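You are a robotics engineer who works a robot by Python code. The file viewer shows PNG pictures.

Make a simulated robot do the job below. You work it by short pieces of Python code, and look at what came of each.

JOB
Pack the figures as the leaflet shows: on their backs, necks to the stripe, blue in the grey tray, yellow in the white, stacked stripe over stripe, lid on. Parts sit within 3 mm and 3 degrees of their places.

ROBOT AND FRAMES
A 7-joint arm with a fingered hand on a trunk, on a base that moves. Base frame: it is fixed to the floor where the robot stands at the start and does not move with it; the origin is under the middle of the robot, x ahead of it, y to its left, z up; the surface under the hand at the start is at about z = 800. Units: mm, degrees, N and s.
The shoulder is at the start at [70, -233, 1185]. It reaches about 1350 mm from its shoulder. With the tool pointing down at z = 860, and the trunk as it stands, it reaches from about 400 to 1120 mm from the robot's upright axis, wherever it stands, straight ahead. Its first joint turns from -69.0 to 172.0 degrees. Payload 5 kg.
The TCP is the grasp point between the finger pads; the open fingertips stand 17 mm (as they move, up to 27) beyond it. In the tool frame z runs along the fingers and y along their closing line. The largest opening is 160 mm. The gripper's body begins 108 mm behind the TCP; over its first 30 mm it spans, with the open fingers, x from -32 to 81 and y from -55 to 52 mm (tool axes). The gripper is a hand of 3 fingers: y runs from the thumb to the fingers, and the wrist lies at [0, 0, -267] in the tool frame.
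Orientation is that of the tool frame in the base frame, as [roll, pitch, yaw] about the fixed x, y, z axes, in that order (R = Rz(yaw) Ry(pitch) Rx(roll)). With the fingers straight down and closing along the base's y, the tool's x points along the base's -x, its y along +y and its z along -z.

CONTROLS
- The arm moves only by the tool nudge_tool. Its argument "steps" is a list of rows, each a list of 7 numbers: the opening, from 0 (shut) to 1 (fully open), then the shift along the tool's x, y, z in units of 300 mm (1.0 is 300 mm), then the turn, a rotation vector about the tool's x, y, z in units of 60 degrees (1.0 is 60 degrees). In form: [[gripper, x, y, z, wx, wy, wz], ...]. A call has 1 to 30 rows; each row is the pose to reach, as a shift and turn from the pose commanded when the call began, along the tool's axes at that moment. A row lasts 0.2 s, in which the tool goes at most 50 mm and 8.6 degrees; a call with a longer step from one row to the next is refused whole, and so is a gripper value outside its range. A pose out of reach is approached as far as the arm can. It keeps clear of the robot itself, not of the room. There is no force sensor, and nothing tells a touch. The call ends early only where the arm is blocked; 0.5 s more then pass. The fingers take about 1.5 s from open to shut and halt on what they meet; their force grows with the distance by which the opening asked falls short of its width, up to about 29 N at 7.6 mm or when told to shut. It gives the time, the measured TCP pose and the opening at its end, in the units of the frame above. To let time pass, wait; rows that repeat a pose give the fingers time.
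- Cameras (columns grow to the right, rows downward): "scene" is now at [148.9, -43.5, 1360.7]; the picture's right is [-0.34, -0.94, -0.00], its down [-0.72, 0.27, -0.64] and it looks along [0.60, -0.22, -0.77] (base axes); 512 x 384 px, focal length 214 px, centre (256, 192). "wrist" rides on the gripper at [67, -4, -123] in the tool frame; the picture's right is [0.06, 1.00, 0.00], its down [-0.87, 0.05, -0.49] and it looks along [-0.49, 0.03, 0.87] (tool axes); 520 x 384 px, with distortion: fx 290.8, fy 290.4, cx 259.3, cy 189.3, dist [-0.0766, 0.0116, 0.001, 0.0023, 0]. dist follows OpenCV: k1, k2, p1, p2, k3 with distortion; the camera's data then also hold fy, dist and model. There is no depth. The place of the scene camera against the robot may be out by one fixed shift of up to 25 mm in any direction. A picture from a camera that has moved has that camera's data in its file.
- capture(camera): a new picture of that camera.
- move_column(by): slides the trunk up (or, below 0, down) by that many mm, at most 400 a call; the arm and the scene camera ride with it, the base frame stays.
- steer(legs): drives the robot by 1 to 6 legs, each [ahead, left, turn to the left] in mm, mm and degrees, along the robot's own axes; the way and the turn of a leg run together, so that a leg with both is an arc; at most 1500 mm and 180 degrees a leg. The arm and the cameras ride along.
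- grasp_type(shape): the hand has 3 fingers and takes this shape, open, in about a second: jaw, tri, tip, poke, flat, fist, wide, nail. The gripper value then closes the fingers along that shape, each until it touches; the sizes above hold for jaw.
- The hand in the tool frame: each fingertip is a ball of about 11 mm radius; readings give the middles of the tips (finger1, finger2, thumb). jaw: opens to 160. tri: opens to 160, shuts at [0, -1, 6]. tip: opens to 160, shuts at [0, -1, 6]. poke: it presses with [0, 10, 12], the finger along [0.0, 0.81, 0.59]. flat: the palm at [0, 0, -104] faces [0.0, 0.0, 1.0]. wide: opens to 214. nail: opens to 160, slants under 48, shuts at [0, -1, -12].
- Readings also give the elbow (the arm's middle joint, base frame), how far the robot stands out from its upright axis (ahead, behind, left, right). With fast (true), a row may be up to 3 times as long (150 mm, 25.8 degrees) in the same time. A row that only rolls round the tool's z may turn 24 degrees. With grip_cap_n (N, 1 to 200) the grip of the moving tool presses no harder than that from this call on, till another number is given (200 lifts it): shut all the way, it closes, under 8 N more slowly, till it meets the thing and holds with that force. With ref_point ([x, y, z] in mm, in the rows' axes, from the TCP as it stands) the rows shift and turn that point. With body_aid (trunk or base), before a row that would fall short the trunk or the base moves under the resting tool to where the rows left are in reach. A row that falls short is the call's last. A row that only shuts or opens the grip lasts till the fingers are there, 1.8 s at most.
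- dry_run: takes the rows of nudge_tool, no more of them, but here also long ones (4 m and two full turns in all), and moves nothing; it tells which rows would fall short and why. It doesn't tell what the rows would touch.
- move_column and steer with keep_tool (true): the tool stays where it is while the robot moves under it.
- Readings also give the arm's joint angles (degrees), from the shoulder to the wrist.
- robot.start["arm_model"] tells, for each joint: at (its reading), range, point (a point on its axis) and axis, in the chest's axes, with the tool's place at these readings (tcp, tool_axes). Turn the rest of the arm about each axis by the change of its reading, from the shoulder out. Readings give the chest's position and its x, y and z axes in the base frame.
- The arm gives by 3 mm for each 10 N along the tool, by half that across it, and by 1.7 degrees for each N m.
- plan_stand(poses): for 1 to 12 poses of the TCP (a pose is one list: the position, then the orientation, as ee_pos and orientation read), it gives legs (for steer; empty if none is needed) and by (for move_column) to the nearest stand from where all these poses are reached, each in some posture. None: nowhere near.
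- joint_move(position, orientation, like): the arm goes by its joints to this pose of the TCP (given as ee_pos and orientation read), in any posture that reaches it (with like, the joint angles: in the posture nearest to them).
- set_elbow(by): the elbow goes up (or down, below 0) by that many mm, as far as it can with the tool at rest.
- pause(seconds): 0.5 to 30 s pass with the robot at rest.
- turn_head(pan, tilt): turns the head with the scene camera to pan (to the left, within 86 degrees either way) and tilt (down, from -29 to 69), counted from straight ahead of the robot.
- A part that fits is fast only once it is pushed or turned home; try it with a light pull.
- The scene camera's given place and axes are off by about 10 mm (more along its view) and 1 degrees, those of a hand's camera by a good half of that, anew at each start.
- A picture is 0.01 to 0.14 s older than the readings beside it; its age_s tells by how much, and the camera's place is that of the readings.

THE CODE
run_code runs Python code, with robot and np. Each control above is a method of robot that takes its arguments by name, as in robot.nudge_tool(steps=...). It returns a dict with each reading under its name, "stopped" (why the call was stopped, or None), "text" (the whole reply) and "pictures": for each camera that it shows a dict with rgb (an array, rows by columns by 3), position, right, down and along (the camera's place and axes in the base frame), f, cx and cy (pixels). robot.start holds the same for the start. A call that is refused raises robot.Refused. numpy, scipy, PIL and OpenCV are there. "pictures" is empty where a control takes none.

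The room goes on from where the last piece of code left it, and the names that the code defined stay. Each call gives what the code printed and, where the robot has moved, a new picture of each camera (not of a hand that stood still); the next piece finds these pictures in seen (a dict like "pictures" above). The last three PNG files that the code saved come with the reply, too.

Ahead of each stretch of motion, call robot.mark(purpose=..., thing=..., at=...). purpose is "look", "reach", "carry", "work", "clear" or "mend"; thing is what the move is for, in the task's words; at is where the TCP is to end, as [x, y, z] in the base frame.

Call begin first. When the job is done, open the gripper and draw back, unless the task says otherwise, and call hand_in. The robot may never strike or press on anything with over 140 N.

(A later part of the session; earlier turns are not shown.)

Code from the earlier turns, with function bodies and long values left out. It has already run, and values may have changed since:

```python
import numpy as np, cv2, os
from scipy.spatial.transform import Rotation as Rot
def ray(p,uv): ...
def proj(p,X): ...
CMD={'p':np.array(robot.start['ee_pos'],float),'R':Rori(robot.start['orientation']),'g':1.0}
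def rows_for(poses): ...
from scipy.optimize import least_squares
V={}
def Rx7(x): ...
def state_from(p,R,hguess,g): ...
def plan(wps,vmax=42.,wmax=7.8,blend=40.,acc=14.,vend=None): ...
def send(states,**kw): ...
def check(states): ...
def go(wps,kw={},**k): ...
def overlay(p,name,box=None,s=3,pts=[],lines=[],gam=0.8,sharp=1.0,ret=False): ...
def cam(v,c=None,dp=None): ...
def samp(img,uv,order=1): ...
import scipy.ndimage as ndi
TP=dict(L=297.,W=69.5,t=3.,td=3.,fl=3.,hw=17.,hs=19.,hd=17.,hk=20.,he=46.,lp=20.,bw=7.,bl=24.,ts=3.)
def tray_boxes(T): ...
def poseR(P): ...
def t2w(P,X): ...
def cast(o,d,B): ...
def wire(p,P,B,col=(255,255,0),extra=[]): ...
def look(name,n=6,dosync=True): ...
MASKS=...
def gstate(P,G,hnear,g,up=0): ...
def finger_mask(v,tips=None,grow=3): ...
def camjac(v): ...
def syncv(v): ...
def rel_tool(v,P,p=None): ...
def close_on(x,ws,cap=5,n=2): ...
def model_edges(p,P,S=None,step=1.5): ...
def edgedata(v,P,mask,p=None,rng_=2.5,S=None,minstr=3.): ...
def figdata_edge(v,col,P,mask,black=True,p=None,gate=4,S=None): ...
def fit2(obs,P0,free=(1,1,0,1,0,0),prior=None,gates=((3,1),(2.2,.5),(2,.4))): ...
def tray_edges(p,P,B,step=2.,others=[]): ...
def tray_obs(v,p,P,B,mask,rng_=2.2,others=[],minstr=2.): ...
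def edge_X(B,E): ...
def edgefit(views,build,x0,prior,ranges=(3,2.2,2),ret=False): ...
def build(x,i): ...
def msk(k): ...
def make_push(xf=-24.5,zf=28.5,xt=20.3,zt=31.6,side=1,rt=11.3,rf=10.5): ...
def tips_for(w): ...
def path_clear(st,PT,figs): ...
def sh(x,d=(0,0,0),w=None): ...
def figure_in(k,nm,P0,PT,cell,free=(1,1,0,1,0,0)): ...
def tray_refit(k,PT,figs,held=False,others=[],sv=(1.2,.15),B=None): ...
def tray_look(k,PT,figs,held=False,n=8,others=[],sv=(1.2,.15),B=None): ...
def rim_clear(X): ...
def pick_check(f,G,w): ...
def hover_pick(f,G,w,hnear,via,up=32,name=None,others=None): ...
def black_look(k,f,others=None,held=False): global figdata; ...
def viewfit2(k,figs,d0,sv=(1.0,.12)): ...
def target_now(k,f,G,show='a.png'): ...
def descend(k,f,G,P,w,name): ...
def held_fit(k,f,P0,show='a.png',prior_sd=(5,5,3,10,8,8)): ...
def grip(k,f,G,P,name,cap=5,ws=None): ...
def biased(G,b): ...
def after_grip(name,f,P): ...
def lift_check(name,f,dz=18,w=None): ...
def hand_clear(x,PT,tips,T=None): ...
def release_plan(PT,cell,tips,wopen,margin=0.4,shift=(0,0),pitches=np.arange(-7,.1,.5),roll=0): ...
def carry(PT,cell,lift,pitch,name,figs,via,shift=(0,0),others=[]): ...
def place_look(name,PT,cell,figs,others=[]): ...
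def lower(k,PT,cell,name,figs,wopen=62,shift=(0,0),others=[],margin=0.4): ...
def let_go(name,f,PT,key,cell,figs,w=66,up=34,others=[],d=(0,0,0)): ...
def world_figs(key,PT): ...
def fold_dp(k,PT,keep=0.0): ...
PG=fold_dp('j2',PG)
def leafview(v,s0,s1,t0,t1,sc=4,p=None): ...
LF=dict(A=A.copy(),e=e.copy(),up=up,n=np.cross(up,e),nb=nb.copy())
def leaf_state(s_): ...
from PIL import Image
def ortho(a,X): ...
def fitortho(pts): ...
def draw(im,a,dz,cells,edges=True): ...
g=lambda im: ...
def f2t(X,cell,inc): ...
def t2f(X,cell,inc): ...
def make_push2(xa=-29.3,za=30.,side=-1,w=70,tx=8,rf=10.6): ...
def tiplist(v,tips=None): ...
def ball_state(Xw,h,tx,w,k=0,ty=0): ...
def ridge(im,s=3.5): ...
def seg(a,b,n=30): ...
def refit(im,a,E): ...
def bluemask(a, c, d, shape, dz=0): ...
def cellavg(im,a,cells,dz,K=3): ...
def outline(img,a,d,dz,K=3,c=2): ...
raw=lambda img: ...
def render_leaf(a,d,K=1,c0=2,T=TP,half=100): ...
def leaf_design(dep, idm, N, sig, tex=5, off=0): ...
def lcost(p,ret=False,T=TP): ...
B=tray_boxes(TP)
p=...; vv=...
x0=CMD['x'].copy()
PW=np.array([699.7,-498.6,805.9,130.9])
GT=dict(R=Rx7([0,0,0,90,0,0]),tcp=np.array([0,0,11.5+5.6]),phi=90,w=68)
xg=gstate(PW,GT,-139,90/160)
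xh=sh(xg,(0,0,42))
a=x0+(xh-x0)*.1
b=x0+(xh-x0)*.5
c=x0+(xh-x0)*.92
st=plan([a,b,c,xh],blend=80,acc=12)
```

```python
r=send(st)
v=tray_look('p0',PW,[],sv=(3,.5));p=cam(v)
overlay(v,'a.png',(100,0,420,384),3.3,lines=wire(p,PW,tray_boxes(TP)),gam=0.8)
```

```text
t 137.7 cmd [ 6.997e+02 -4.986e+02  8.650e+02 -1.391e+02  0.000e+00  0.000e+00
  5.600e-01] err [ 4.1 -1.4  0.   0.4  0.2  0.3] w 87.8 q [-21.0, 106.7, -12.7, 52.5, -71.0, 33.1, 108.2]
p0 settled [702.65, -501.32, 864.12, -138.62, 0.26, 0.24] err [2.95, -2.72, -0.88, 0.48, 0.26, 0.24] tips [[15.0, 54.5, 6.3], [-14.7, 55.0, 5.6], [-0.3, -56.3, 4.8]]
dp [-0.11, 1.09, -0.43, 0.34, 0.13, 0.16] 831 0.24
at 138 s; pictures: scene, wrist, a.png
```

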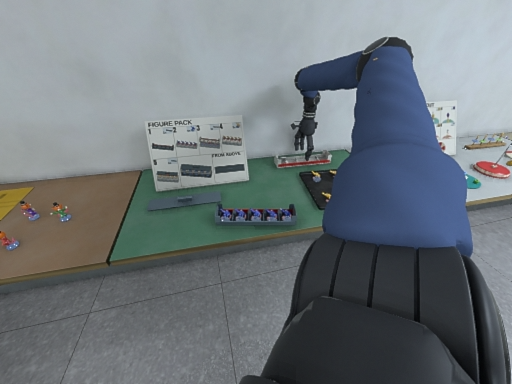

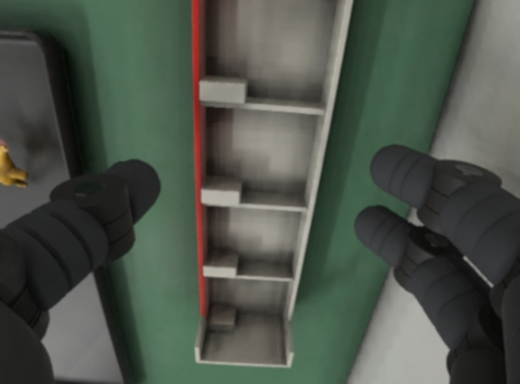

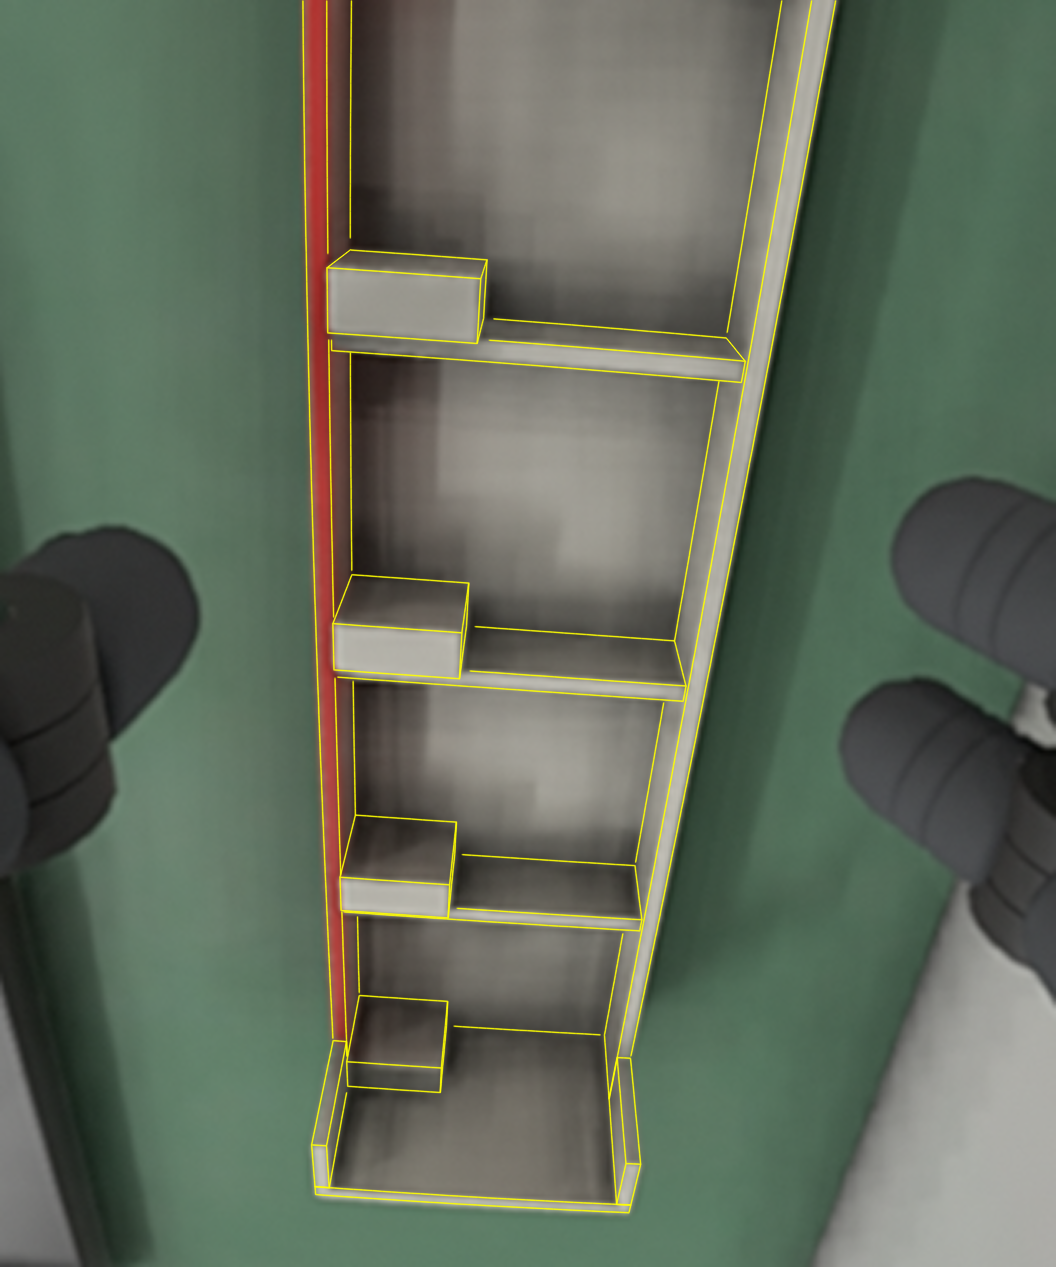

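```python
v=tray_refit('p0',PW,[],sv=(3,.2));syncv(V['p0'])
r=go([sh(xg,(0,0,20)),xg],acc=6,blend=10,vend=4)
v=tray_look('p1',PW,[],sv=(2,.2));p=cam(v)
def tips_in(v,PT,tips=None):
    dp=v['dp'];R=Rot.from_rotvec(dp[3:],degrees=True).as_matrix()@v['tR'];return np.round((v['tp']+dp[:3]+(v['tips'] if tips is None else tips)@R.T-PT[:3])@poseR(PT),1).tolist()
print(tips_in(v,PW))
overlay(v,'a.png',(100,0,420,384),3.3,lines=wire(p,PW,tray_boxes(TP)),gam=0.8)
```

```text
dp [-0.19, 1.21, -0.44, 0.17, 0.02, 0.17] 834 0.23
t 140.0 cmd [ 6.997e+02 -4.986e+02  8.230e+02 -1.391e+02  0.000e+00  0.000e+00
  5.600e-01] err [-1.3  0.6  1.4 -0.5 -0.6 -0.4] w 87.8 q [-19.2, 103.9, -13.0, 54.7, -69.2, 28.4, 110.6]
p1 settled [698.44, -497.87, 822.53, -139.51, -0.48, -0.32] err [-1.26, 0.73, -0.47, -0.41, -0.48, -0.32] tips [[15.0, 54.5, 6.3], [-14.7, 55.0, 5.6], [-0.3, -56.3, 4.8]]
dp [-0.15, 0.6, 0.57, -0.04, -0.14, 0.24] 776 0.29
[[-52.7, -14.6, 11.4], [-53.1, 15.1, 12.2], [58.2, 0.3, 11.8]]
at 140 s; pictures: scene, wrist, a.png
```

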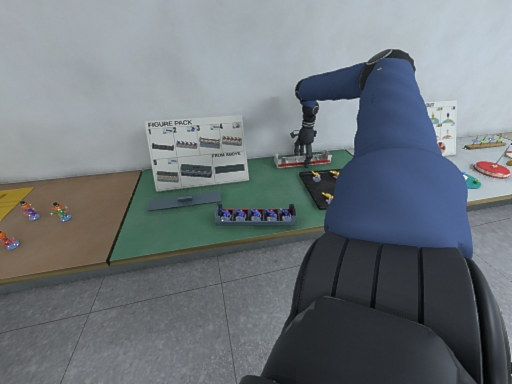

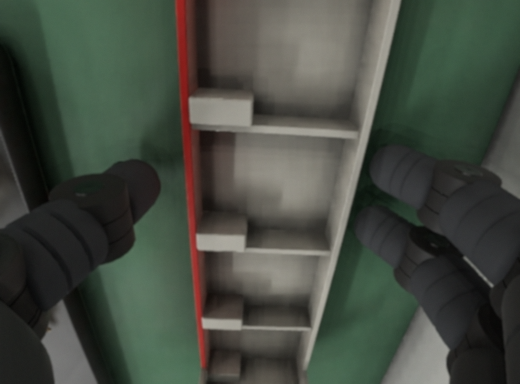

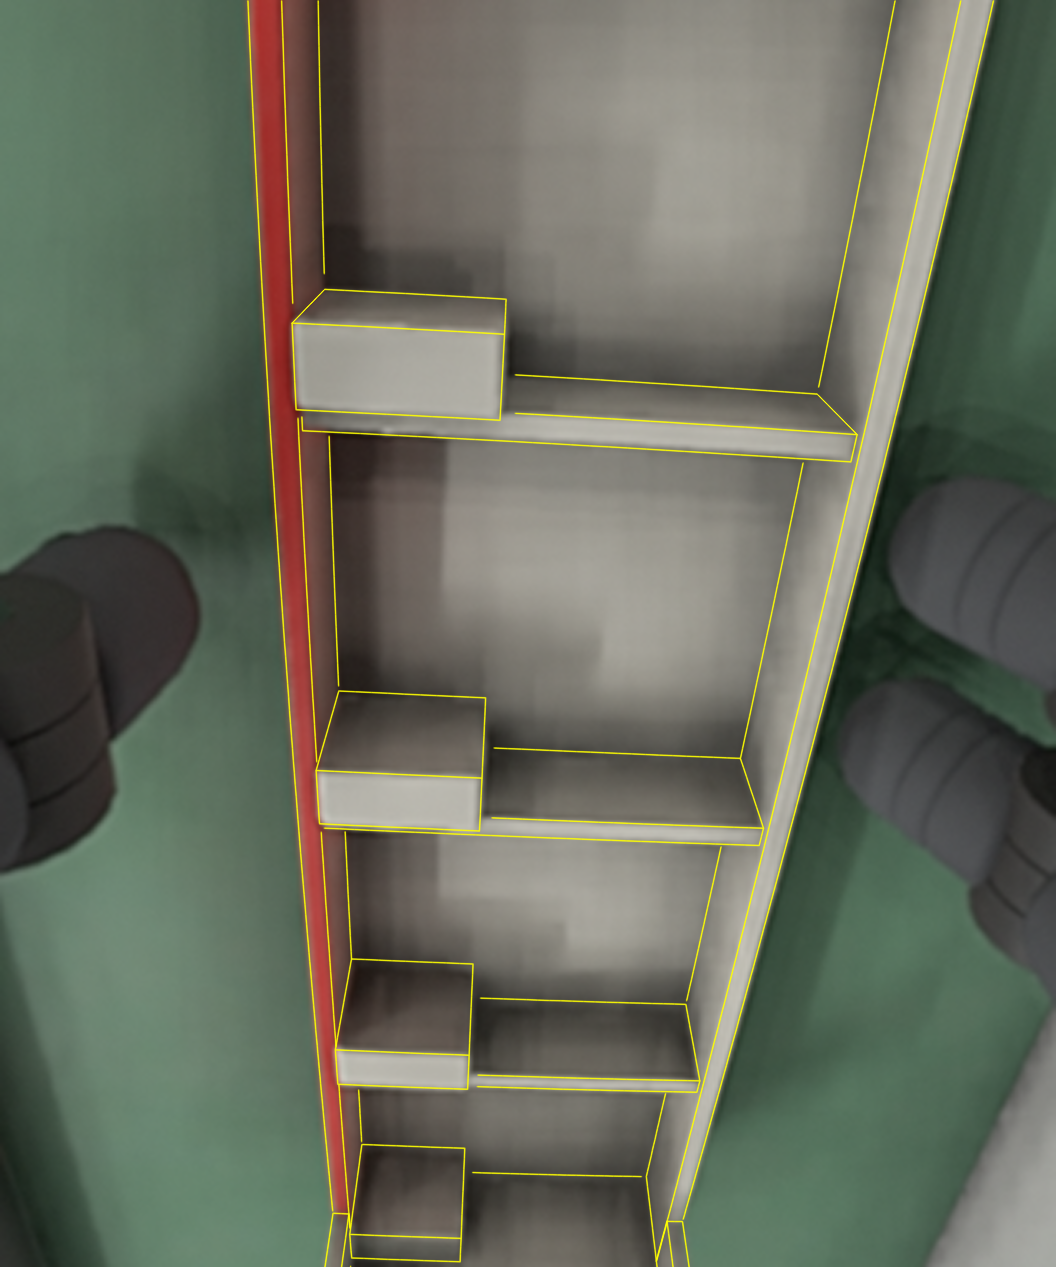

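```python
syncv(V['p1'])
close_on(xg,[84,78,73,68.5,64,58,52,52],cap=14)
HT={}
def held_box(k,P0,B,sd=(4,4,4,2,2,2),mask=None):
    """pose of a held box part against the tool, from its edges"""
    v=V[k];p=cam(v);m=MASKS[k] if mask is None else mask
    x,s,n,e=edgefit([(v,m)],lambda x,i:(p,x,B,[]),P0,(P0,sd),ranges=(4,3,2.2,2,2))
    t,R=rel_tool(v,x);HT.update(t=t,R=R)
    print('held',np.round(x-P0,2).tolist(),'sd',np.round(s,2).tolist(),n,e,'t',np.round(t,2).tolist(),'rot',np.round(Rot.from_matrix(R@Rx7([0,0,0,90,0,0])).as_rotvec(degrees=True),2).tolist());return x
v=look('p2',8,dosync=False);MASKS['p2']=finger_mask(v);v['dp']=np.r_[CMD['x'][:3]-v['tp'],0,0,0]
Pw=held_box('p2',np.r_[PW,0,0],tray_boxes(TP));print(tips_in(v,Pw));p=cam(v)
overlay(v,'a.png',(100,0,420,384),3.3,lines=wire(p,Pw,tray_boxes(TP)),gam=0.8)
```

```text
t 142.1 cmd [ 6.997e+02 -4.986e+02  8.230e+02 -1.391e+02  0.000e+00  0.000e+00
  3.200e-01] err [ 0.  -0.6  1.8 -0.3  0.2  0. ] w 63.4 q [-23.0, 104.4, -11.0, 53.2, -68.9, 30.8, 110.2]
[[15.7, 41.4, 5.7], [-15.4, 42.7, 4.9], [-0.1, -43.4, 4.5]]
p2 settled [700.07, -497.85, 822.52, -139.42, 0.22, 0.07] err [0.37, 0.75, -0.48, -0.32, 0.22, 0.07] tips [[15.7, 41.4, 5.7], [-15.4, 42.7, 4.9], [-0.1, -43.4, 4.5]]
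held [-0.61, 0.06, -0.35, -0.22, 0.13, -0.25] sd [0.06, 0.06, 0.09, 0.03, 0.06, 0.22] 712 0.34 t [-0.44, -0.38, 17.45] rot [0.03, -0.2, -0.11]
[[-41.8, -16.0, 11.8], [-43.0, 15.1, 12.5], [43.0, -0.4, 12.9]]
at 142 s; pictures: scene, wrist, a.png
```

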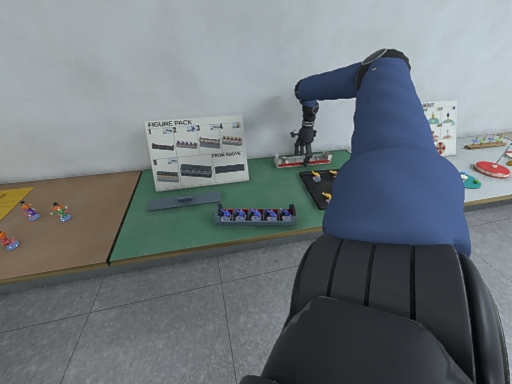

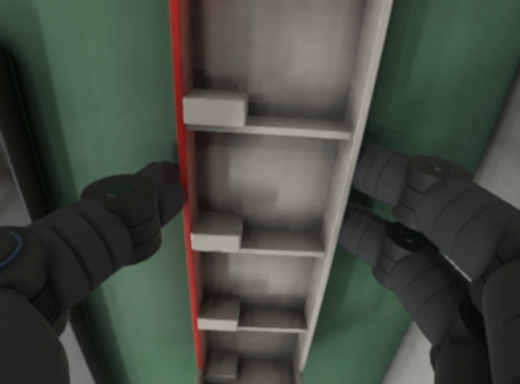

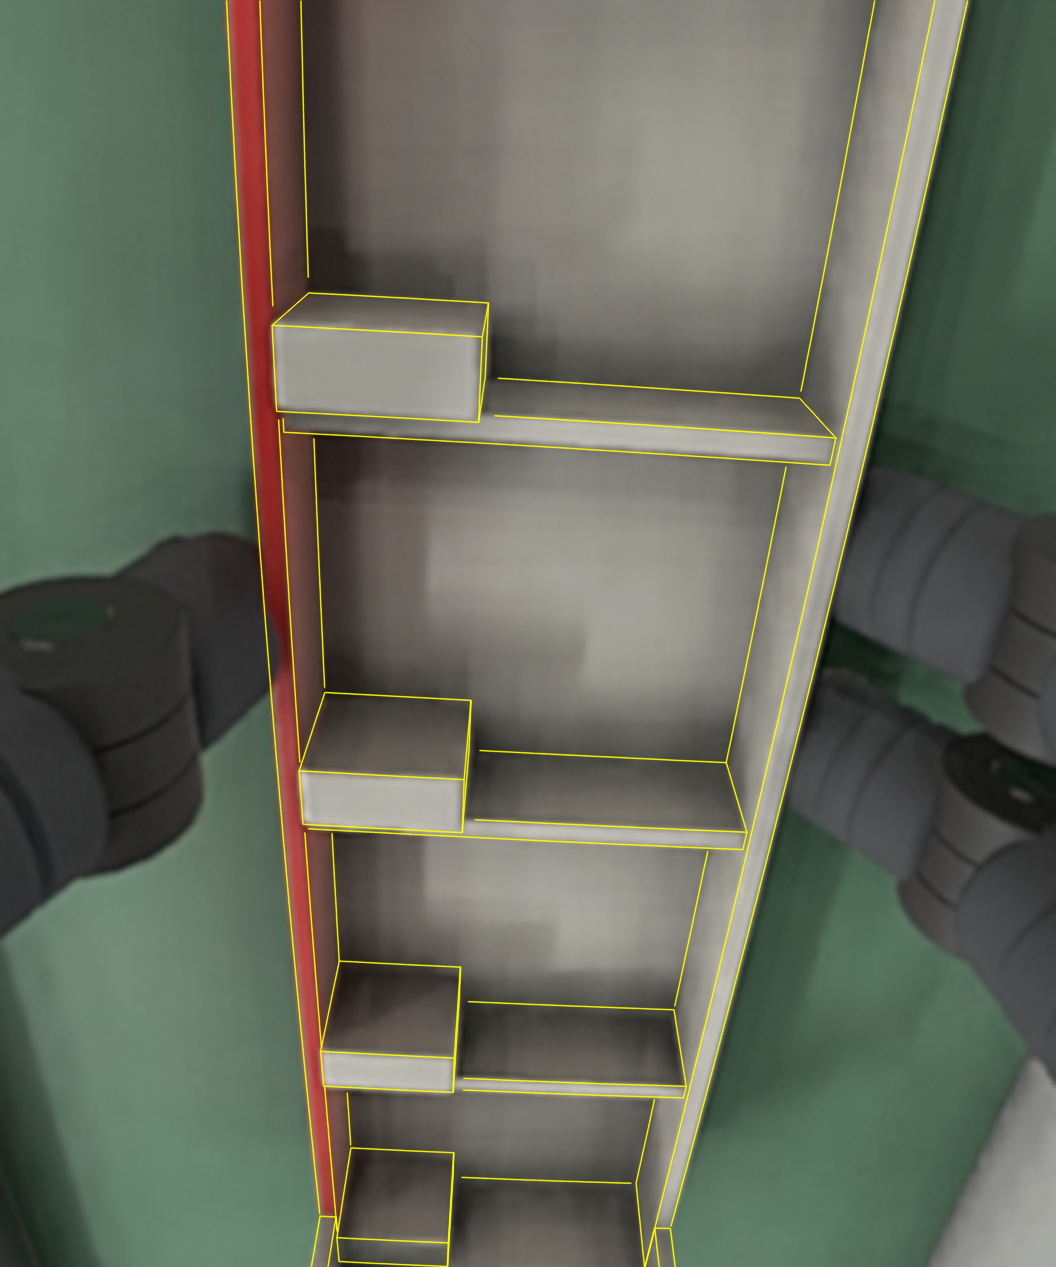

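```python
def lid_boxes(Lp): 
    L,W,t,hl,hw_,hh=Lp
    return [('plate',[-W/2,-L/2,0],[W/2,L/2,t]),('handle',[-hw_/2,-hl/2,t],[hw_/2,hl/2,t+hh])]
LP=np.array([291.5,68,3,62,14,17.]);PL=np.array([1005,60,805,-48.])
ims=[]
for k in V:
    vv=V[k]
    p=cam(vv);X=t2w(PL,[[0,0,10],[0,-140,0],[0,140,0]]);uv=proj(p,X);ok=(uv[:,0]>0)&(uv[:,0]<520)&(uv[:,1]>0)&(uv[:,1]<384)&((X-p['position'])@p['along']>50)
    if ok.any(): print(k,ok,np.round(uv).tolist())
for k in ('g0','n6'):
    vv=V[k];p=cam(vv);ims.append(overlay(vv,None,(0,184,300,384),4,lines=wire(p,PL,lid_boxes(LP)),gam=0.6,ret=True))
Image.fromarray(np.vstack(ims)).save('a.png')
```

```text
g0 [ True  True  True] [[305.0, 258.0], [251.0, 197.0], [345.0, 298.0]]
h0 [False  True False] [[242.0, 406.0], [193.0, 349.0], [276.0, 432.0]]
h3 [False  True False] [[243.0, 438.0], [191.0, 381.0], [280.0, 461.0]]
h5 [False  True False] [[190.0, 451.0], [140.0, 383.0], [227.0, 478.0]]
h6 [False  True False] [[198.0, 422.0], [155.0, 355.0], [230.0, 452.0]]
j0 [ True  True  True] [[92.0, 305.0], [62.0, 155.0], [120.0, 379.0]]
j1 [ True  True False] [[68.0, 348.0], [21.0, 184.0], [107.0, 417.0]]
j2 [ True  True False] [[86.0, 313.0], [52.0, 161.0], [117.0, 385.0]]
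k4 [False  True False] [[177.0, 413.0], [132.0, 338.0], [211.0, 447.0]]
k5 [False  True False] [[167.0, 448.0], [116.0, 376.0], [205.0, 478.0]]
k6 [False  True False] [[171.0, 416.0], [127.0, 342.0], [205.0, 450.0]]
m4 [False  True False] [[163.0, 388.0], [109.0, 302.0], [201.0, 426.0]]
m5 [False  True False] [[156.0, 416.0], [95.0, 332.0], [197.0, 449.0]]
m6 [ True  True False] [[163.0, 383.0], [112.0, 298.0], [201.0, 421.0]]
n4 [ True  True False] [[155.0, 356.0], [93.0, 251.0], [198.0, 405.0]]
n5 [False  True False] [[147.0, 393.0], [74.0, 286.0], [195.0, 436.0]]
n6 [ True  True False] [[157.0, 358.0], [96.0, 254.0], [199.0, 406.0]]
at 142 s; pictures: a.png
```

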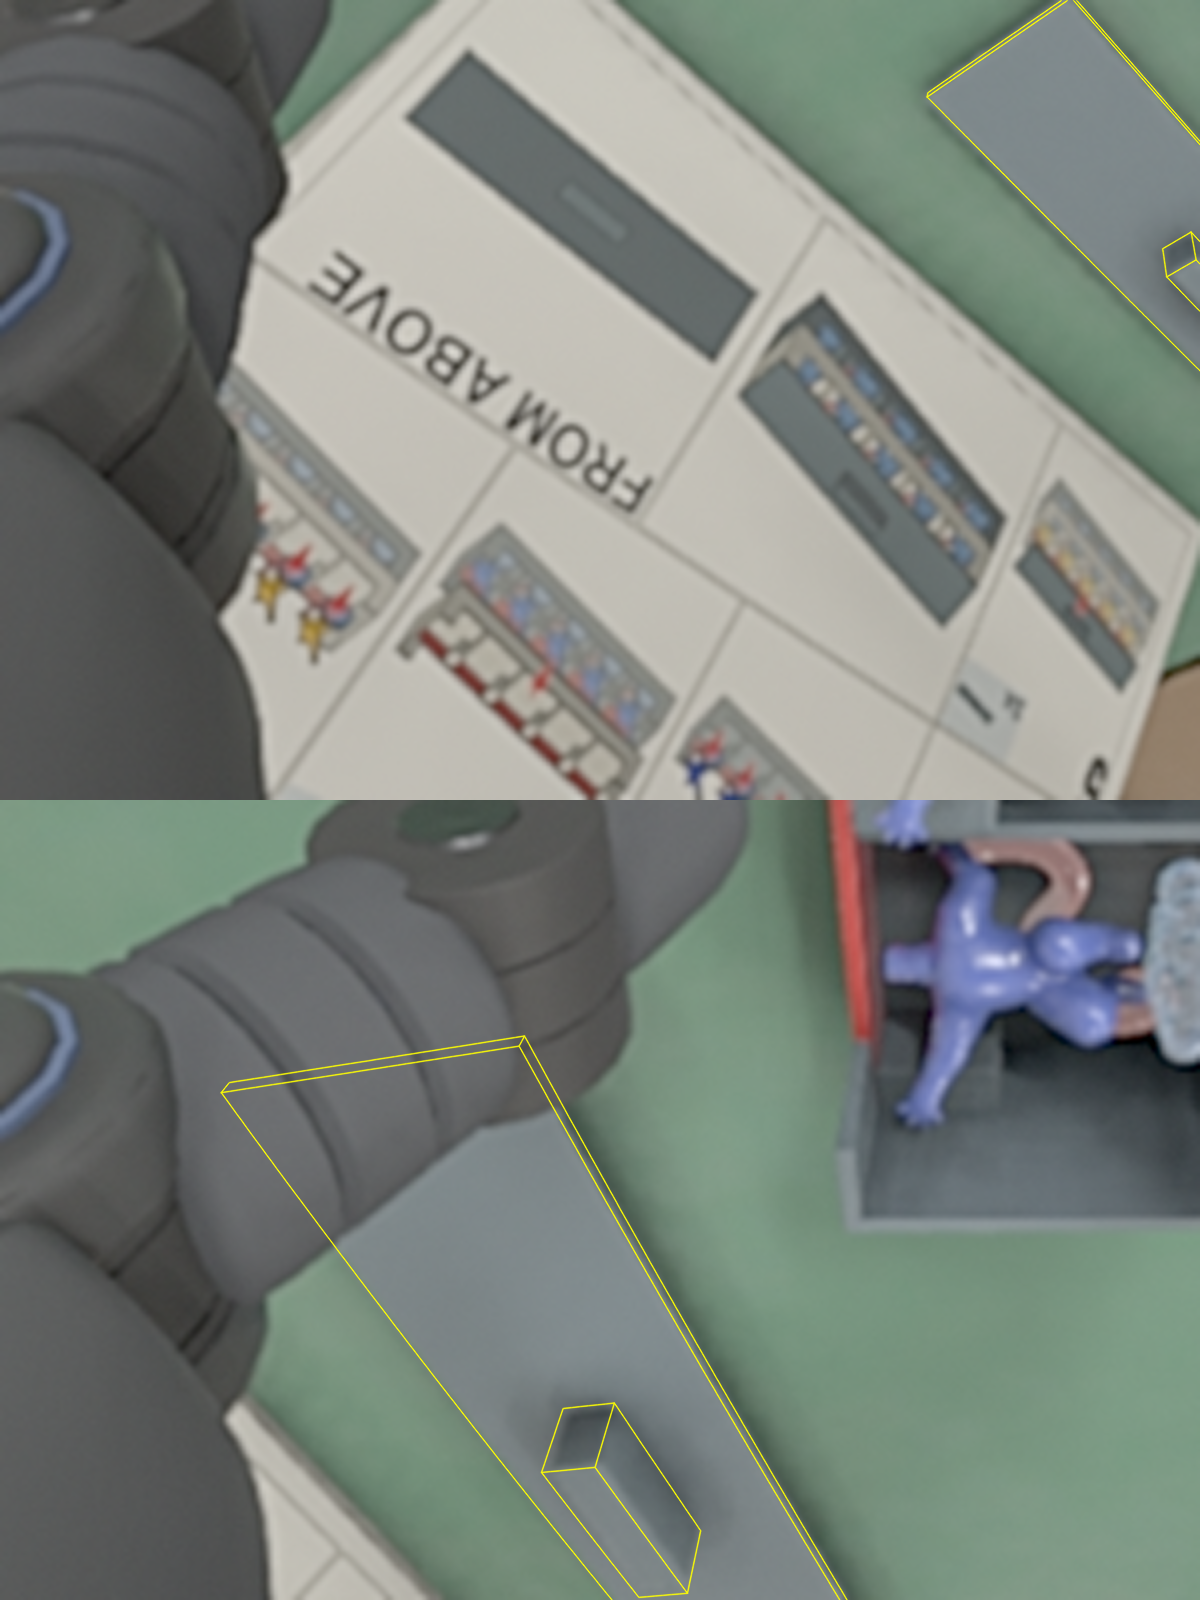

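```python
def statmask(k,PT=PG,extra=None,grow=5):
    v=V[k];p=cam(v);m=finger_mask(v).astype(np.uint8)
    for P_,hh in ([(PT,46)]+(extra or [])):
        X=np.array([[sx*35,y_,z_] for sx in (-1,1) for y_ in np.linspace(-147,147,15) for z_ in (-3,hh)]);Xw=t2w(P_,X);Xw=Xw[(Xw-p['position'])@p['along']>np.linalg.norm(Xw-p['position'],axis=1)*.55]
        h=cv2.convexHull(np.round(proj(p,Xw)).astype(np.int32));t=np.zeros_like(m);cv2.fillConvexPoly(t,h,1);m[cv2.dilate(t,np.ones((2*grow+1,)*2,np.uint8))>0]=0
    return m>0
ks=['k6','m4','m5','m6','n4','n5','n6'];ko=['j0','j2','g0']
def lb(x,i):
    v=V[(ks+ko)[i]];dp=v['dp']+(0 if i<len(ks) else np.r_[x[10+3*(i-len(ks)):12+3*(i-len(ks))],0,0,0,x[12+3*(i-len(ks))]])
    return cam(v,dp=dp),x[:4],lid_boxes(x[4:10]),[]
x0=np.r_[PL,LP,np.zeros(9)]
x,s,n,e=edgefit([(V[k],statmask(k)) for k in ks+ko],lb,x0,(x0,[5,5,4,2,1,1,1,5,3,3]+[2,2,.3]*3),ranges=(4,3,2.2,2,2))
print(np.round(x,2),np.round(s,2),n,e);PL=x[:4].copy();LP=x[4:10].copy()
ims=[]
for k,bx in (('m6',(60,270,230,384)),('n6',(60,250,230,384))):
    vv=V[k];p=cam(vv);ims.append(overlay(vv,None,bx,5,lines=wire(p,PL,lid_boxes(LP)),gam=0.6,ret=True))
Image.fromarray(np.vstack(ims)).save('a.png')
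overlay(V['m6'],'b.png',(320,0,520,384),3,gam=0.6)
```

```text
[ 1.00022e+03  5.96900e+01  8.06340e+02 -4.74300e+01  2.91890e+02
  6.82900e+01  3.08000e+00  5.68100e+01  1.38600e+01  1.55600e+01
 -8.40000e-01  7.00000e-02 -2.00000e-02  1.09000e+00 -4.50000e-01
  7.00000e-02 -1.43000e+00  5.30000e-01 -2.00000e-02] [1.62 0.48 1.23 0.12 0.95 0.52 0.97 1.08 0.36 0.27 1.08 1.03 0.14 1.
 0.98 0.14 0.95 0.76 0.15] 944 0.18
at 142 s; pictures: a.png, b.png
```

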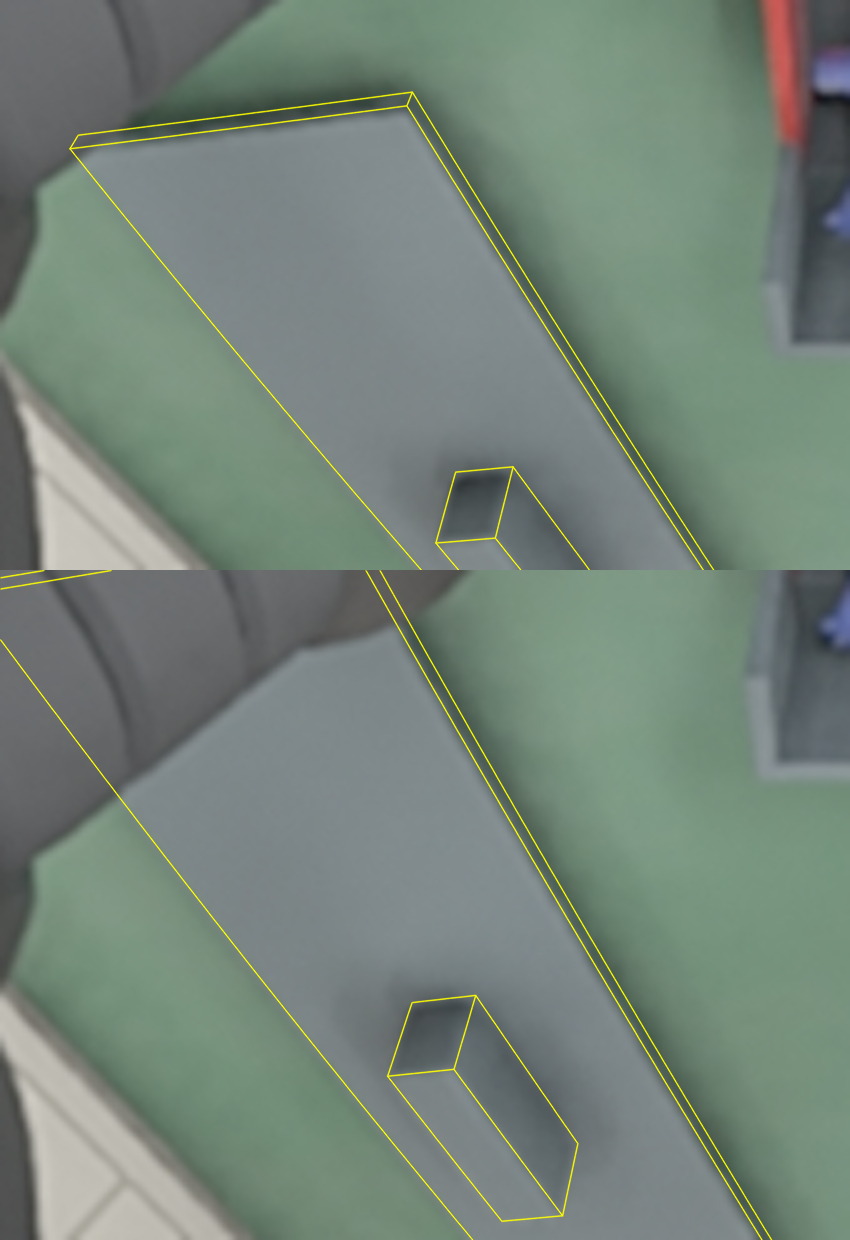

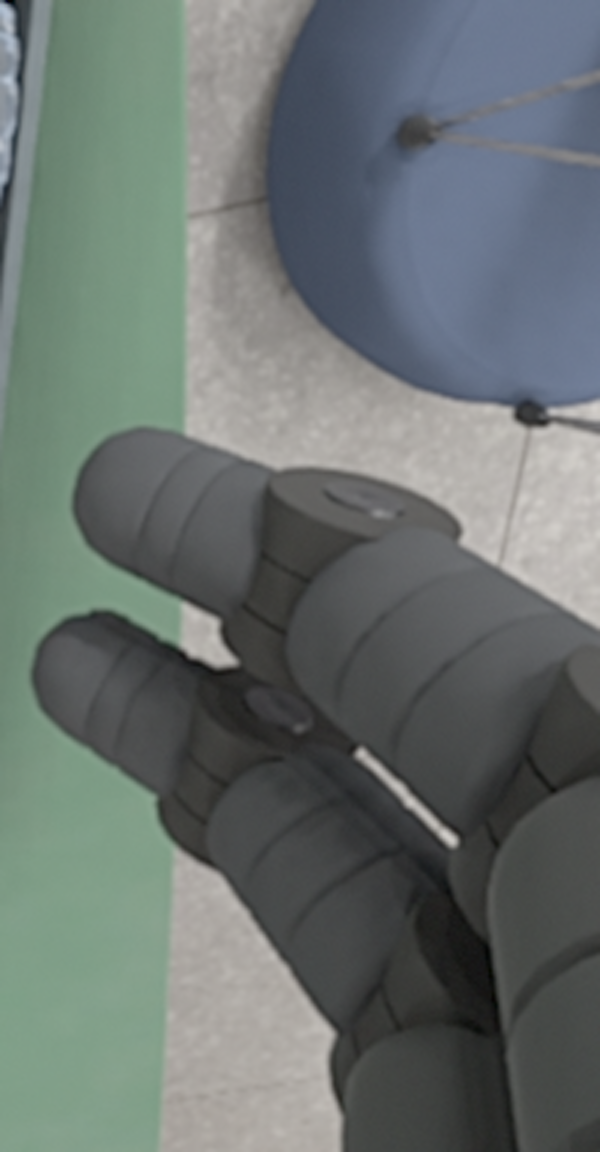

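```python
def landmarks(k,extra=None,use_lid=True):
    v=V[k];p=cam(v);m=statmask(k,extra=extra);I=np.asarray(v['rgb'],np.float32);Ib=cv2.GaussianBlur(I,(0,0),1.)
    green=(Ib[...,1]-(Ib[...,0]+Ib[...,2])/2>.1*Ib[...,1]);blue=(Ib[...,2]-Ib[...,0]>.2*Ib[...,2])
    yy,xx=np.mgrid[:384,:520];uv=np.c_[xx.ravel(),yy.ravel()].astype(float);d=ray(p,uv);o=p['position']
    at=lambda z:(o+d*((z-o[2])/d[:,2])[:,None]).reshape(384,520,3)
    T=at(800.);vv_=T[...,:2]@np.array([.676,-.737])
    near=cv2.dilate(green.astype(np.uint8),np.ones((5,5),np.uint8))>0;ng=cv2.dilate((~green).astype(np.uint8),np.ones((5,5),np.uint8))>0
    vedge=np.median(vv_[m&near&ng&(vv_<440)&(vv_>300)]) if (m&near&ng&(vv_<440)).any() else 370
    edge=m&near&ng&(np.abs(vv_-vedge)<12);far=~(cv2.dilate(green.astype(np.uint8),np.ones((13,13),np.uint8))>0)
    floor=m&far&(vv_<vedge)&~(cv2.dilate(blue.astype(np.uint8),np.ones((9,9),np.uint8))>0);bl=m&far&(vv_<vedge)&~floor
    out={'edge':(T[edge],edge),'floor':(at(0.)[floor],floor),'stand':(at(ZST)[bl],bl)}
    if use_lid:
        R=poseR(PL);t_,i_=cast(R.T@(o-PL[:3]),d@R,lid_boxes(LP));hit=(t_<1e5).reshape(384,520);dist,(iy,ix)=ndi.distance_transform_edt(~hit,return_indices=True)
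        z=(o[2]+d[:,2]*np.minimum(t_,1e4)).reshape(384,520)[iy,ix];k_=m&(dist<3)
        gm=np.hypot(*np.gradient(Ib.mean(2)));k_&=cv2.dilate((gm>1.5).astype(np.uint8),np.ones((3,3),np.uint8))>0
        X=(o+d*((z.ravel()-o[2])/d[:,2])[:,None]).reshape(384,520,3);out['lid']=(X[k_],k_)
    return out
def feat(v,s=0.9):
    I=np.log(np.asarray(v['rgb'],np.float32)+15);G_=np.dstack([I.mean(2),(I[...,1]-I[...,0])*.7]);return cv2.GaussianBlur(G_,(0,0),s)-cv2.GaussianBlur(G_,(0,0),s*2.2)
def locate(k,refs,m,sv=(2.,.2),d0=None,verbose=True,parts=('edge','floor','stand','lid')):
    v=V[k];dp=np.zeros(6) if d0 is None else np.array(d0,float);m=ndi.binary_erosion(m,iterations=3,border_value=0)
    for s in (2.5,1.5,1.0):
        F=feat(v,s);dat=[]
        for rk in refs:
            Fr=feat(V[rk],s);mr=ndi.binary_erosion(LM[rk]['mask'],iterations=3)
            for nm in parts:
                if nm in LM[rk]:
                    X,k_=LM[rk][nm];ok=mr[k_];dat.append((nm,X[ok],Fr[k_][ok]))
        for it in range(5):
            H=np.diag(1/np.array([sv[0]]*3+[sv[1]]*3)**2);g_=H@dp;p=cam(v,dp=dp);pe=[cam(v,dp=dp+e*.05) for e in np.eye(6)];info={}
            for nm,X,f0 in dat:
                if not len(X): continue
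                q=proj(p,X);ok=(q[:,0]>2)&(q[:,0]<517)&(q[:,1]>2)&(q[:,1]<381);ok[ok]&=m[np.round(q[ok,1]).astype(int),np.round(q[ok,0]).astype(int)]
                if ok.sum()<30: continue
                X,q,f0=X[ok],q[ok],f0[ok];f1=samp(F,q);gx=samp(F,q+[.5,0])-samp(F,q-[.5,0]);gy=samp(F,q+[0,.5])-samp(F,q-[0,.5])
                Jq=np.stack([(proj(pp,X)-q)/.05 for pp in pe],-1);J=(gx[:,:,None]*Jq[:,None,0]+gy[:,:,None]*Jq[:,None,1]).reshape(-1,6)
                a=np.sqrt((f1**2).sum()/(f0**2).sum());r=(f1-a*f0).ravel();sg=max(np.sqrt((r**2).mean()),1e-3);w=1/(1+(r/(2*sg))**2)/sg**2/(12*s*s*len(refs))
                H=H+J.T@(J*w[:,None]);g_=g_+J.T@(w*r);info[nm]=(int(ok.sum()),round(float(np.corrcoef(f1.ravel(),f0.ravel())[0,1]),3))
            dp=dp-np.linalg.solve(H,g_)
    if verbose: print(k,'dp',np.round(dp,2).tolist(),'sd',np.round(np.sqrt(np.diag(np.linalg.inv(H))),2).tolist(),info)
    return dp
LM={}
def mkref(k,**kw): LM[k]=landmarks(k,**kw);LM[k]['mask']=statmask(k,extra=kw.get('extra'))
# height of the blue stand from parallax
for z in (0,40,80,120,160,200,260):
    ZST=z;mkref('m6');o=[]
    for k in ('n6','k6'):
        X,k_=LM['m6']['stand'];q=proj(cam(V[k]),X);m=ndi.binary_erosion(statmask(k),iterations=3);ok=(q[:,0]>2)&(q[:,0]<517)&(q[:,1]>2)&(q[:,1]<381);ok[ok]&=m[np.round(q[ok,1]).astype(int),np.round(q[ok,0]).astype(int)]
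        o.append(round(np.corrcoef(samp(feat(V[k],1.5),q[ok]).ravel(),feat(V['m6'],1.5)[k_][ok].ravel())[0,1],3))
    print(z,o)
```

```text
0 [np.float64(0.414), np.float64(0.566)]
40 [np.float64(0.561), np.float64(0.654)]
80 [np.float64(0.698), np.float64(0.731)]
120 [np.float64(0.786), np.float64(0.786)]
160 [np.float64(0.795), np.float64(0.807)]
200 [np.float64(0.715), np.float64(0.785)]
260 [np.float64(0.428), np.float64(0.648)]
at 142 s; pictures: none, as the robot has not moved
```

```python
ZST=150
for k in ('m6','m4','m5','k6','n6'): mkref(k)
for k in ('m4','m5','k6','n6','n4'):
    dp=locate(k,['m6'],statmask(k));e=dp-V[k]['dp'];print('   diff to tray fit',np.round(e[:3]@poseR(PG),2),np.round(e[3:],2))
```

```text
m4 dp [-0.06, 0.69, 0.12, 0.05, 0.04, -0.21] sd [0.08, 0.05, 0.04, 0.01, 0.01, 0.01] {'edge': (795, 0.821), 'floor': (7144, 0.91), 'stand': (13636, 0.974), 'lid': (2329, 0.981)}
   diff to tray fit [-0.15  0.37  0.11] [-0.01 -0.01 -0.04]
m5 dp [-0.12, 0.35, -0.34, -0.01, 0.16, -0.3] sd [0.16, 0.09, 0.06, 0.01, 0.02, 0.02] {'edge': (629, 0.474), 'floor': (6192, 0.627), 'stand': (12506, 0.934), 'lid': (956, 0.965)}
   diff to tray fit [-0.16  0.49  0.77] [-0.03  0.11 -0.11]
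k6 dp [-0.78, 0.19, -0.16, 0.1, 0.06, -0.15] sd [0.19, 0.14, 0.11, 0.02, 0.03, 0.02] {'edge': (338, 0.79), 'floor': (4080, -0.07), 'stand': (13325, 0.719), 'lid': (1169, 0.965)}
   diff to tray fit [ 0.16 -0.32  0.05] [ 0.05 -0.04  0.05]
n6 dp [0.88, 0.33, 1.08, -0.12, 0.22, -0.3] sd [0.22, 0.11, 0.1, 0.02, 0.02, 0.02] {'edge': (232, 0.663), 'floor': (6191, 0.15), 'stand': (10296, 0.693), 'lid': (2110, 0.965)}
   diff to tray fit [-0.77  0.42  1.14] [-0.13  0.21 -0.15]
n4 dp [0.51, 1.35, -0.08, -0.07, 0.28, -0.28] sd [0.3, 0.15, 0.13, 0.02, 0.03, 0.02] {'edge': (147, 0.693), 'floor': (6350, 0.158), 'stand': (11143, 0.595), 'lid': (1994, 0.953)}
   diff to tray fit [-0.72  0.79  1.22] [-0.07  0.15 -0.13]
at 142 s; pictures: none, as the robot has not moved
```

```python
def box_state(P,hnear,g,hold=None):
    hold=hold or HT;Rt=poseR(P)@hold['R'].T;return state_from(np.array(P[:3])-Rt@hold['t'],Rt,hnear,g)
def box_pose(x,hold=None):
    hold=hold or HT;R=Rx7(x)@hold['R'];yaw=np.degrees(np.arctan2(R[1,0],R[0,0]))
    s=least_squares(lambda a:Rot.from_matrix(poseR([0,0,0,*a]).T@R).as_rotvec(),[yaw,0,0]).x;return np.r_[x[:3]+Rx7(x)@hold['t'],s]
PS=np.r_[PG[:2],PG[2]+TP['he'],PG[3],0,0]
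x0=CMD['x'].copy();xs_=box_state(PS,30,x0[6]);xh=sh(xs_,(0,0,24))
robot.mark(purpose='carry',thing='white tray',at=[float(q) for q in xs_[:3]])
def mix(fr,fh,z,dx=0):
    a=x0+(xh-x0)*fr;a[3]=x0[3]+(xh[3]-x0[3])*fh;a[2]=z;a[0]+=dx;return a
st=plan([mix(0.01,0,885),mix(.2,.15,920,-35),mix(.55,.6,928,-50),mix(.97,.98,922,-3),xh],blend=70,acc=9,vmax=38,wmax=7.0)
nbv=np.array([.676,-.737,0]);C8=np.array([[sx*34,y_,z_] for sx in (-1,1) for y_ in np.linspace(-146,146,9) for z_ in (-6,46)])
for s_ in st[::2]:
    X=t2w(box_pose(s_),C8);q=X-LF['A'];sl=q@LF['e'];dn=q@LF['n'];dl=np.hypot(np.maximum(-sl,0),np.maximum(dn,0)).min()
    print(np.round(s_[:4]),'wall %.0f leaflet %.0f low %.0f'%(965-(X@nbv).max(),dl,X[:,2].min()))
print(len(st),check(st))
```

```text
[ 700. -498.  829. -139.] wall 87 leaflet 166 low 805
[ 699. -493.  867. -138.] wall 94 leaflet 163 low 843
[ 682. -446.  902. -126.] wall 114 leaflet 141 low 879
[ 669. -402.  915. -113.] wall 124 leaflet 137 low 891
[ 662. -366.  920.  -99.] wall 130 leaflet 165 low 896
[ 658. -333.  923.  -85.] wall 138 leaflet 199 low 899
[ 655. -301.  924.  -72.] wall 153 leaflet 206 low 901
[ 653. -269.  926.  -58.] wall 175 leaflet 182 low 902
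[ 653. -235.  927.  -44.] wall 203 leaflet 130 low 903
[ 656. -197.  927.  -30.] wall 227 leaflet 92 low 903
[ 663. -155.  926.  -17.] wall 260 leaflet 98 low 902
[ 672. -110.  925.   -3.] wall 301 leaflet 111 low 901
[682. -65. 923.  11.] wall 350 leaflet 152 low 900
[691. -22. 918.  24.] wall 402 leaflet 194 low 894
[696.   1. 898.  30.] wall 429 leaflet 209 low 875
30 (True, 'every row is in reach')
at 142 s; pictures: scene, wrist
```

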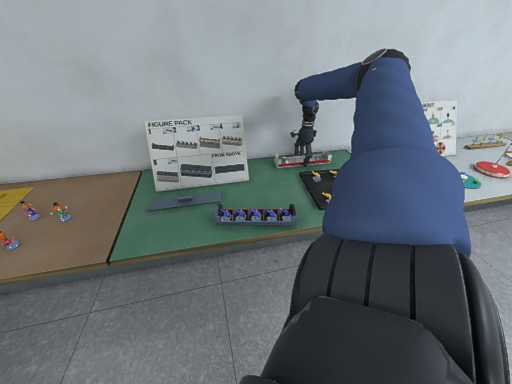

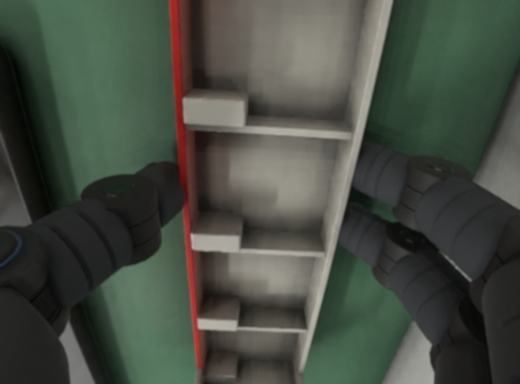

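```python
r=send(st)
def stack_look(name,B,refs,PSeat,d0=None,show=True,lidref=True,extra=None):
    v=look(name,8,dosync=False);MASKS[name]=finger_mask(v);v['dp']=np.zeros(6)
    x=state_from(v['tp'],v['tR'],CMD['x'][3],0);Pb=held_box(name,box_pose(x),B)
    m=statmask(name,extra=[(Pb,46 if len(B)>2 else 20)]+(extra or []));v['dp']=locate(name,refs,m,d0=d0,parts=('edge','floor','stand','lid') if lidref else ('edge','floor','stand','leaf'))
    dp=v['dp'];x=state_from(v['tp']+dp[:3],Rot.from_rotvec(dp[3:],degrees=True).as_matrix()@v['tR'],CMD['x'][3],0);Pb=box_pose(x)
    print('against seat',np.round((Pb[:3]-PSeat[:3])@poseR(PSeat),2).tolist(),'yaw, pitch, roll',np.round(Pb[3:]-PSeat[3:],2).tolist(),'ends',np.round((t2w(Pb,[[0,-146,0],[0,146,0]])-t2w(PSeat,[[0,-146,0],[0,146,0]]))@poseR(PSeat),1).tolist())
    p=cam(v)
    if show: overlay(v,'a.png',None,2.5,lines=wire(p,Pb,B)+(wire(p,PL,lid_boxes(LP)) if lidref else []),gam=0.7)
    return Pb
Pb=stack_look('p3',tray_boxes(TP),['m6','m4'],PS)
```

```text
t 149.4 cmd [ 6.9646e+02  3.3400e+00  8.9278e+02  3.0450e+01 -3.0000e-02  2.0000e-01
  3.2000e-01] err [ 4.24 -1.64  3.22 -0.25 -0.17 -0.2 ] w 63.4 q [0.4, 131.3, -28.5, 130.4, -43.7, 15.7, 6.0]
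p3 settled [700.13, 3.25, 894.99, 30.17, -0.21, 0.03] err [3.67, -0.09, 2.21, -0.28, -0.18, -0.16] tips [[15.7, 41.4, 5.7], [-15.4, 42.7, 4.9], [-0.1, -43.4, 4.5]]
held [-0.4, 0.18, -0.0, -0.0, -0.13, 0.66] sd [0.06, 0.06, 0.09, 0.03, 0.06, 0.21] 705 0.38 t [-0.18, -0.02, 17.45] rot [-0.62, -0.06, -0.1]
p3 dp [0.42, 0.49, 0.46, 0.01, 0.1, -0.22] sd [0.12, 0.08, 0.1, 0.01, 0.01, 0.02] {'edge': (303, 0.929), 'floor': (2422, 0.964), 'stand': (11114, 0.971), 'lid': (1705, 0.973)}
against seat [1.31, 3.49, 26.67] yaw, pitch, roll [-0.51, -0.05, 0.89] ends [[0.0, 3.5, 26.8], [2.6, 3.5, 26.5]]
at 149 s; pictures: scene, wrist, a.png
```

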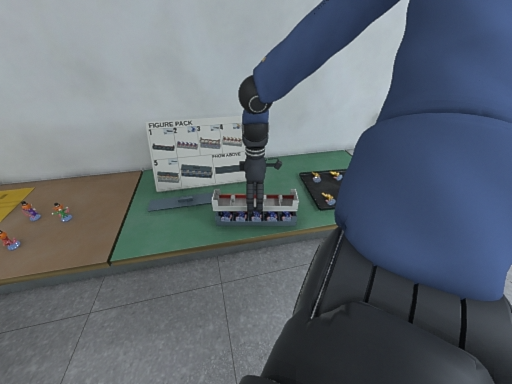

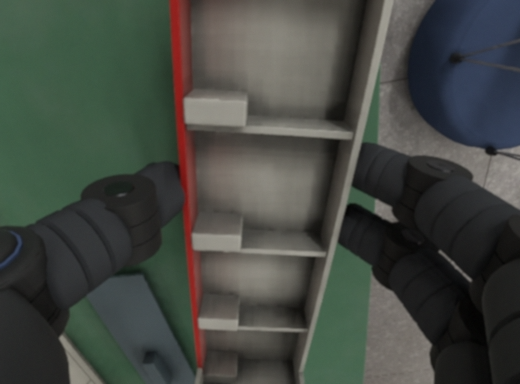

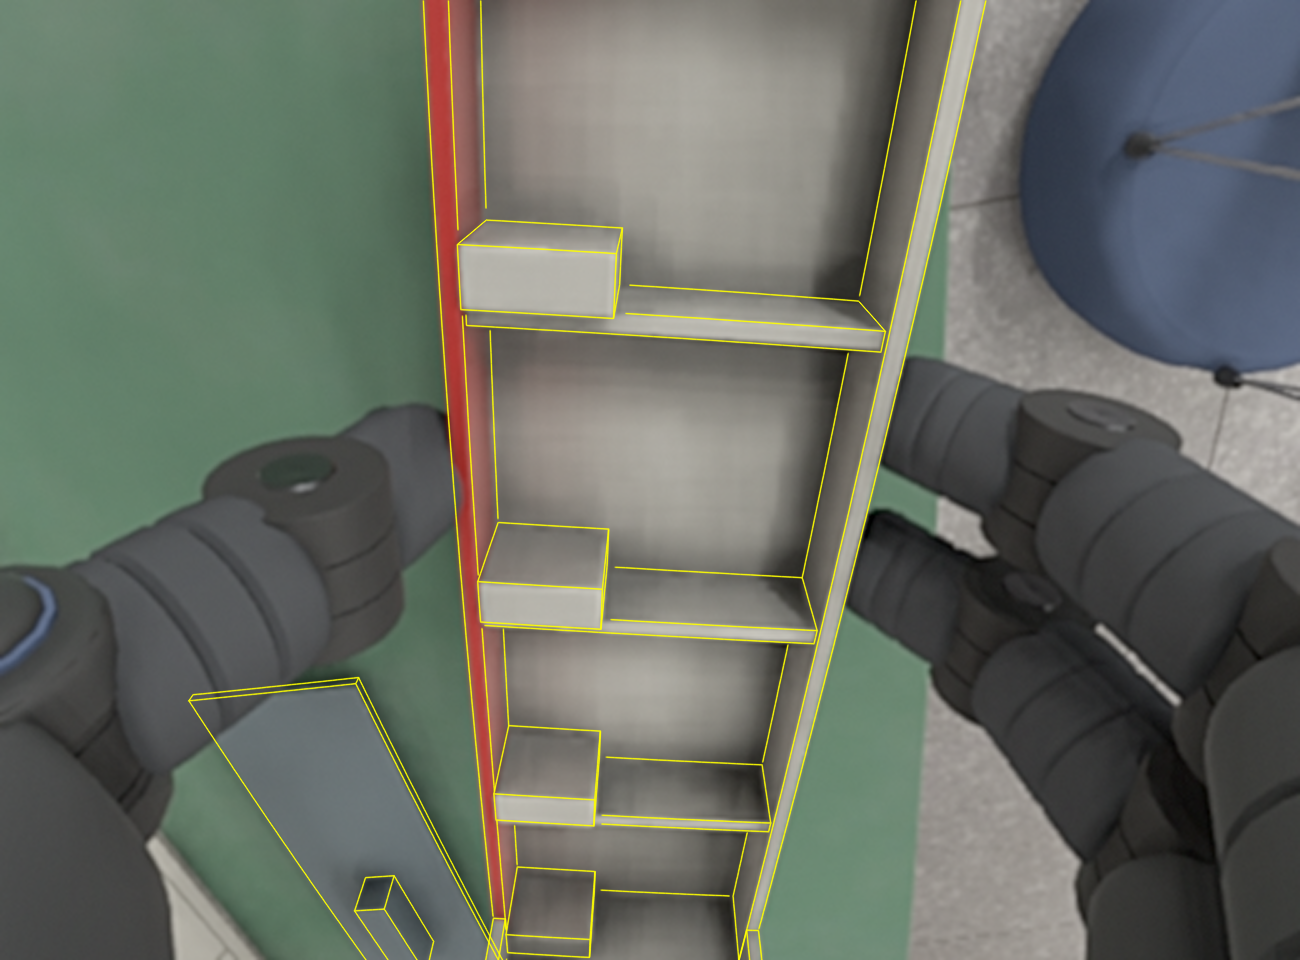

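```python
syncv(V['p3']);xs_=box_state(PS,30,CMD['x'][6])
r=go([sh(xs_,(0,0,17)),sh(xs_,(0,0,9))],acc=4,blend=5,vend=2.5)
Pb=stack_look('p4',tray_boxes(TP),['m6','m4'],PS)
```

```text
t 150.7 cmd [6.9672e+02 3.3200e+00 8.7778e+02 3.0450e+01 6.2000e-01 6.0000e-02
 3.2000e-01] err [-2.22 -1.42  0.72  0.25 -0.02  0.04] w 63.4 q [-0.4, 130.0, -29.1, 131.1, -43.4, 12.6, 5.6]
p4 settled [695.64, 3.67, 878.06, 30.71, 0.61, 0.11] err [-1.08, 0.35, 0.27, 0.26, -0.01, 0.04] tips [[15.7, 41.4, 5.7], [-15.4, 42.7, 4.9], [-0.1, -43.4, 4.5]]
held [-0.02, -0.0, 0.02, 0.01, -0.07, 0.08] sd [0.07, 0.06, 0.09, 0.02, 0.06, 0.21] 711 0.38 t [-0.16, -0.02, 17.43] rot [-0.7, 0.01, -0.12]
p4 dp [0.16, -0.62, -1.05, 0.01, 0.04, -0.18] sd [0.1, 0.07, 0.07, 0.01, 0.01, 0.01] {'edge': (227, 0.937), 'floor': (1865, 0.965), 'stand': (10844, 0.98), 'lid': (2162, 0.977)}
against seat [-0.26, -0.97, 8.25] yaw, pitch, roll [0.09, -0.14, 0.11] ends [[-0.0, -1.0, 8.6], [-0.5, -1.0, 7.9]]
at 151 s; pictures: scene, wrist, a.png
```

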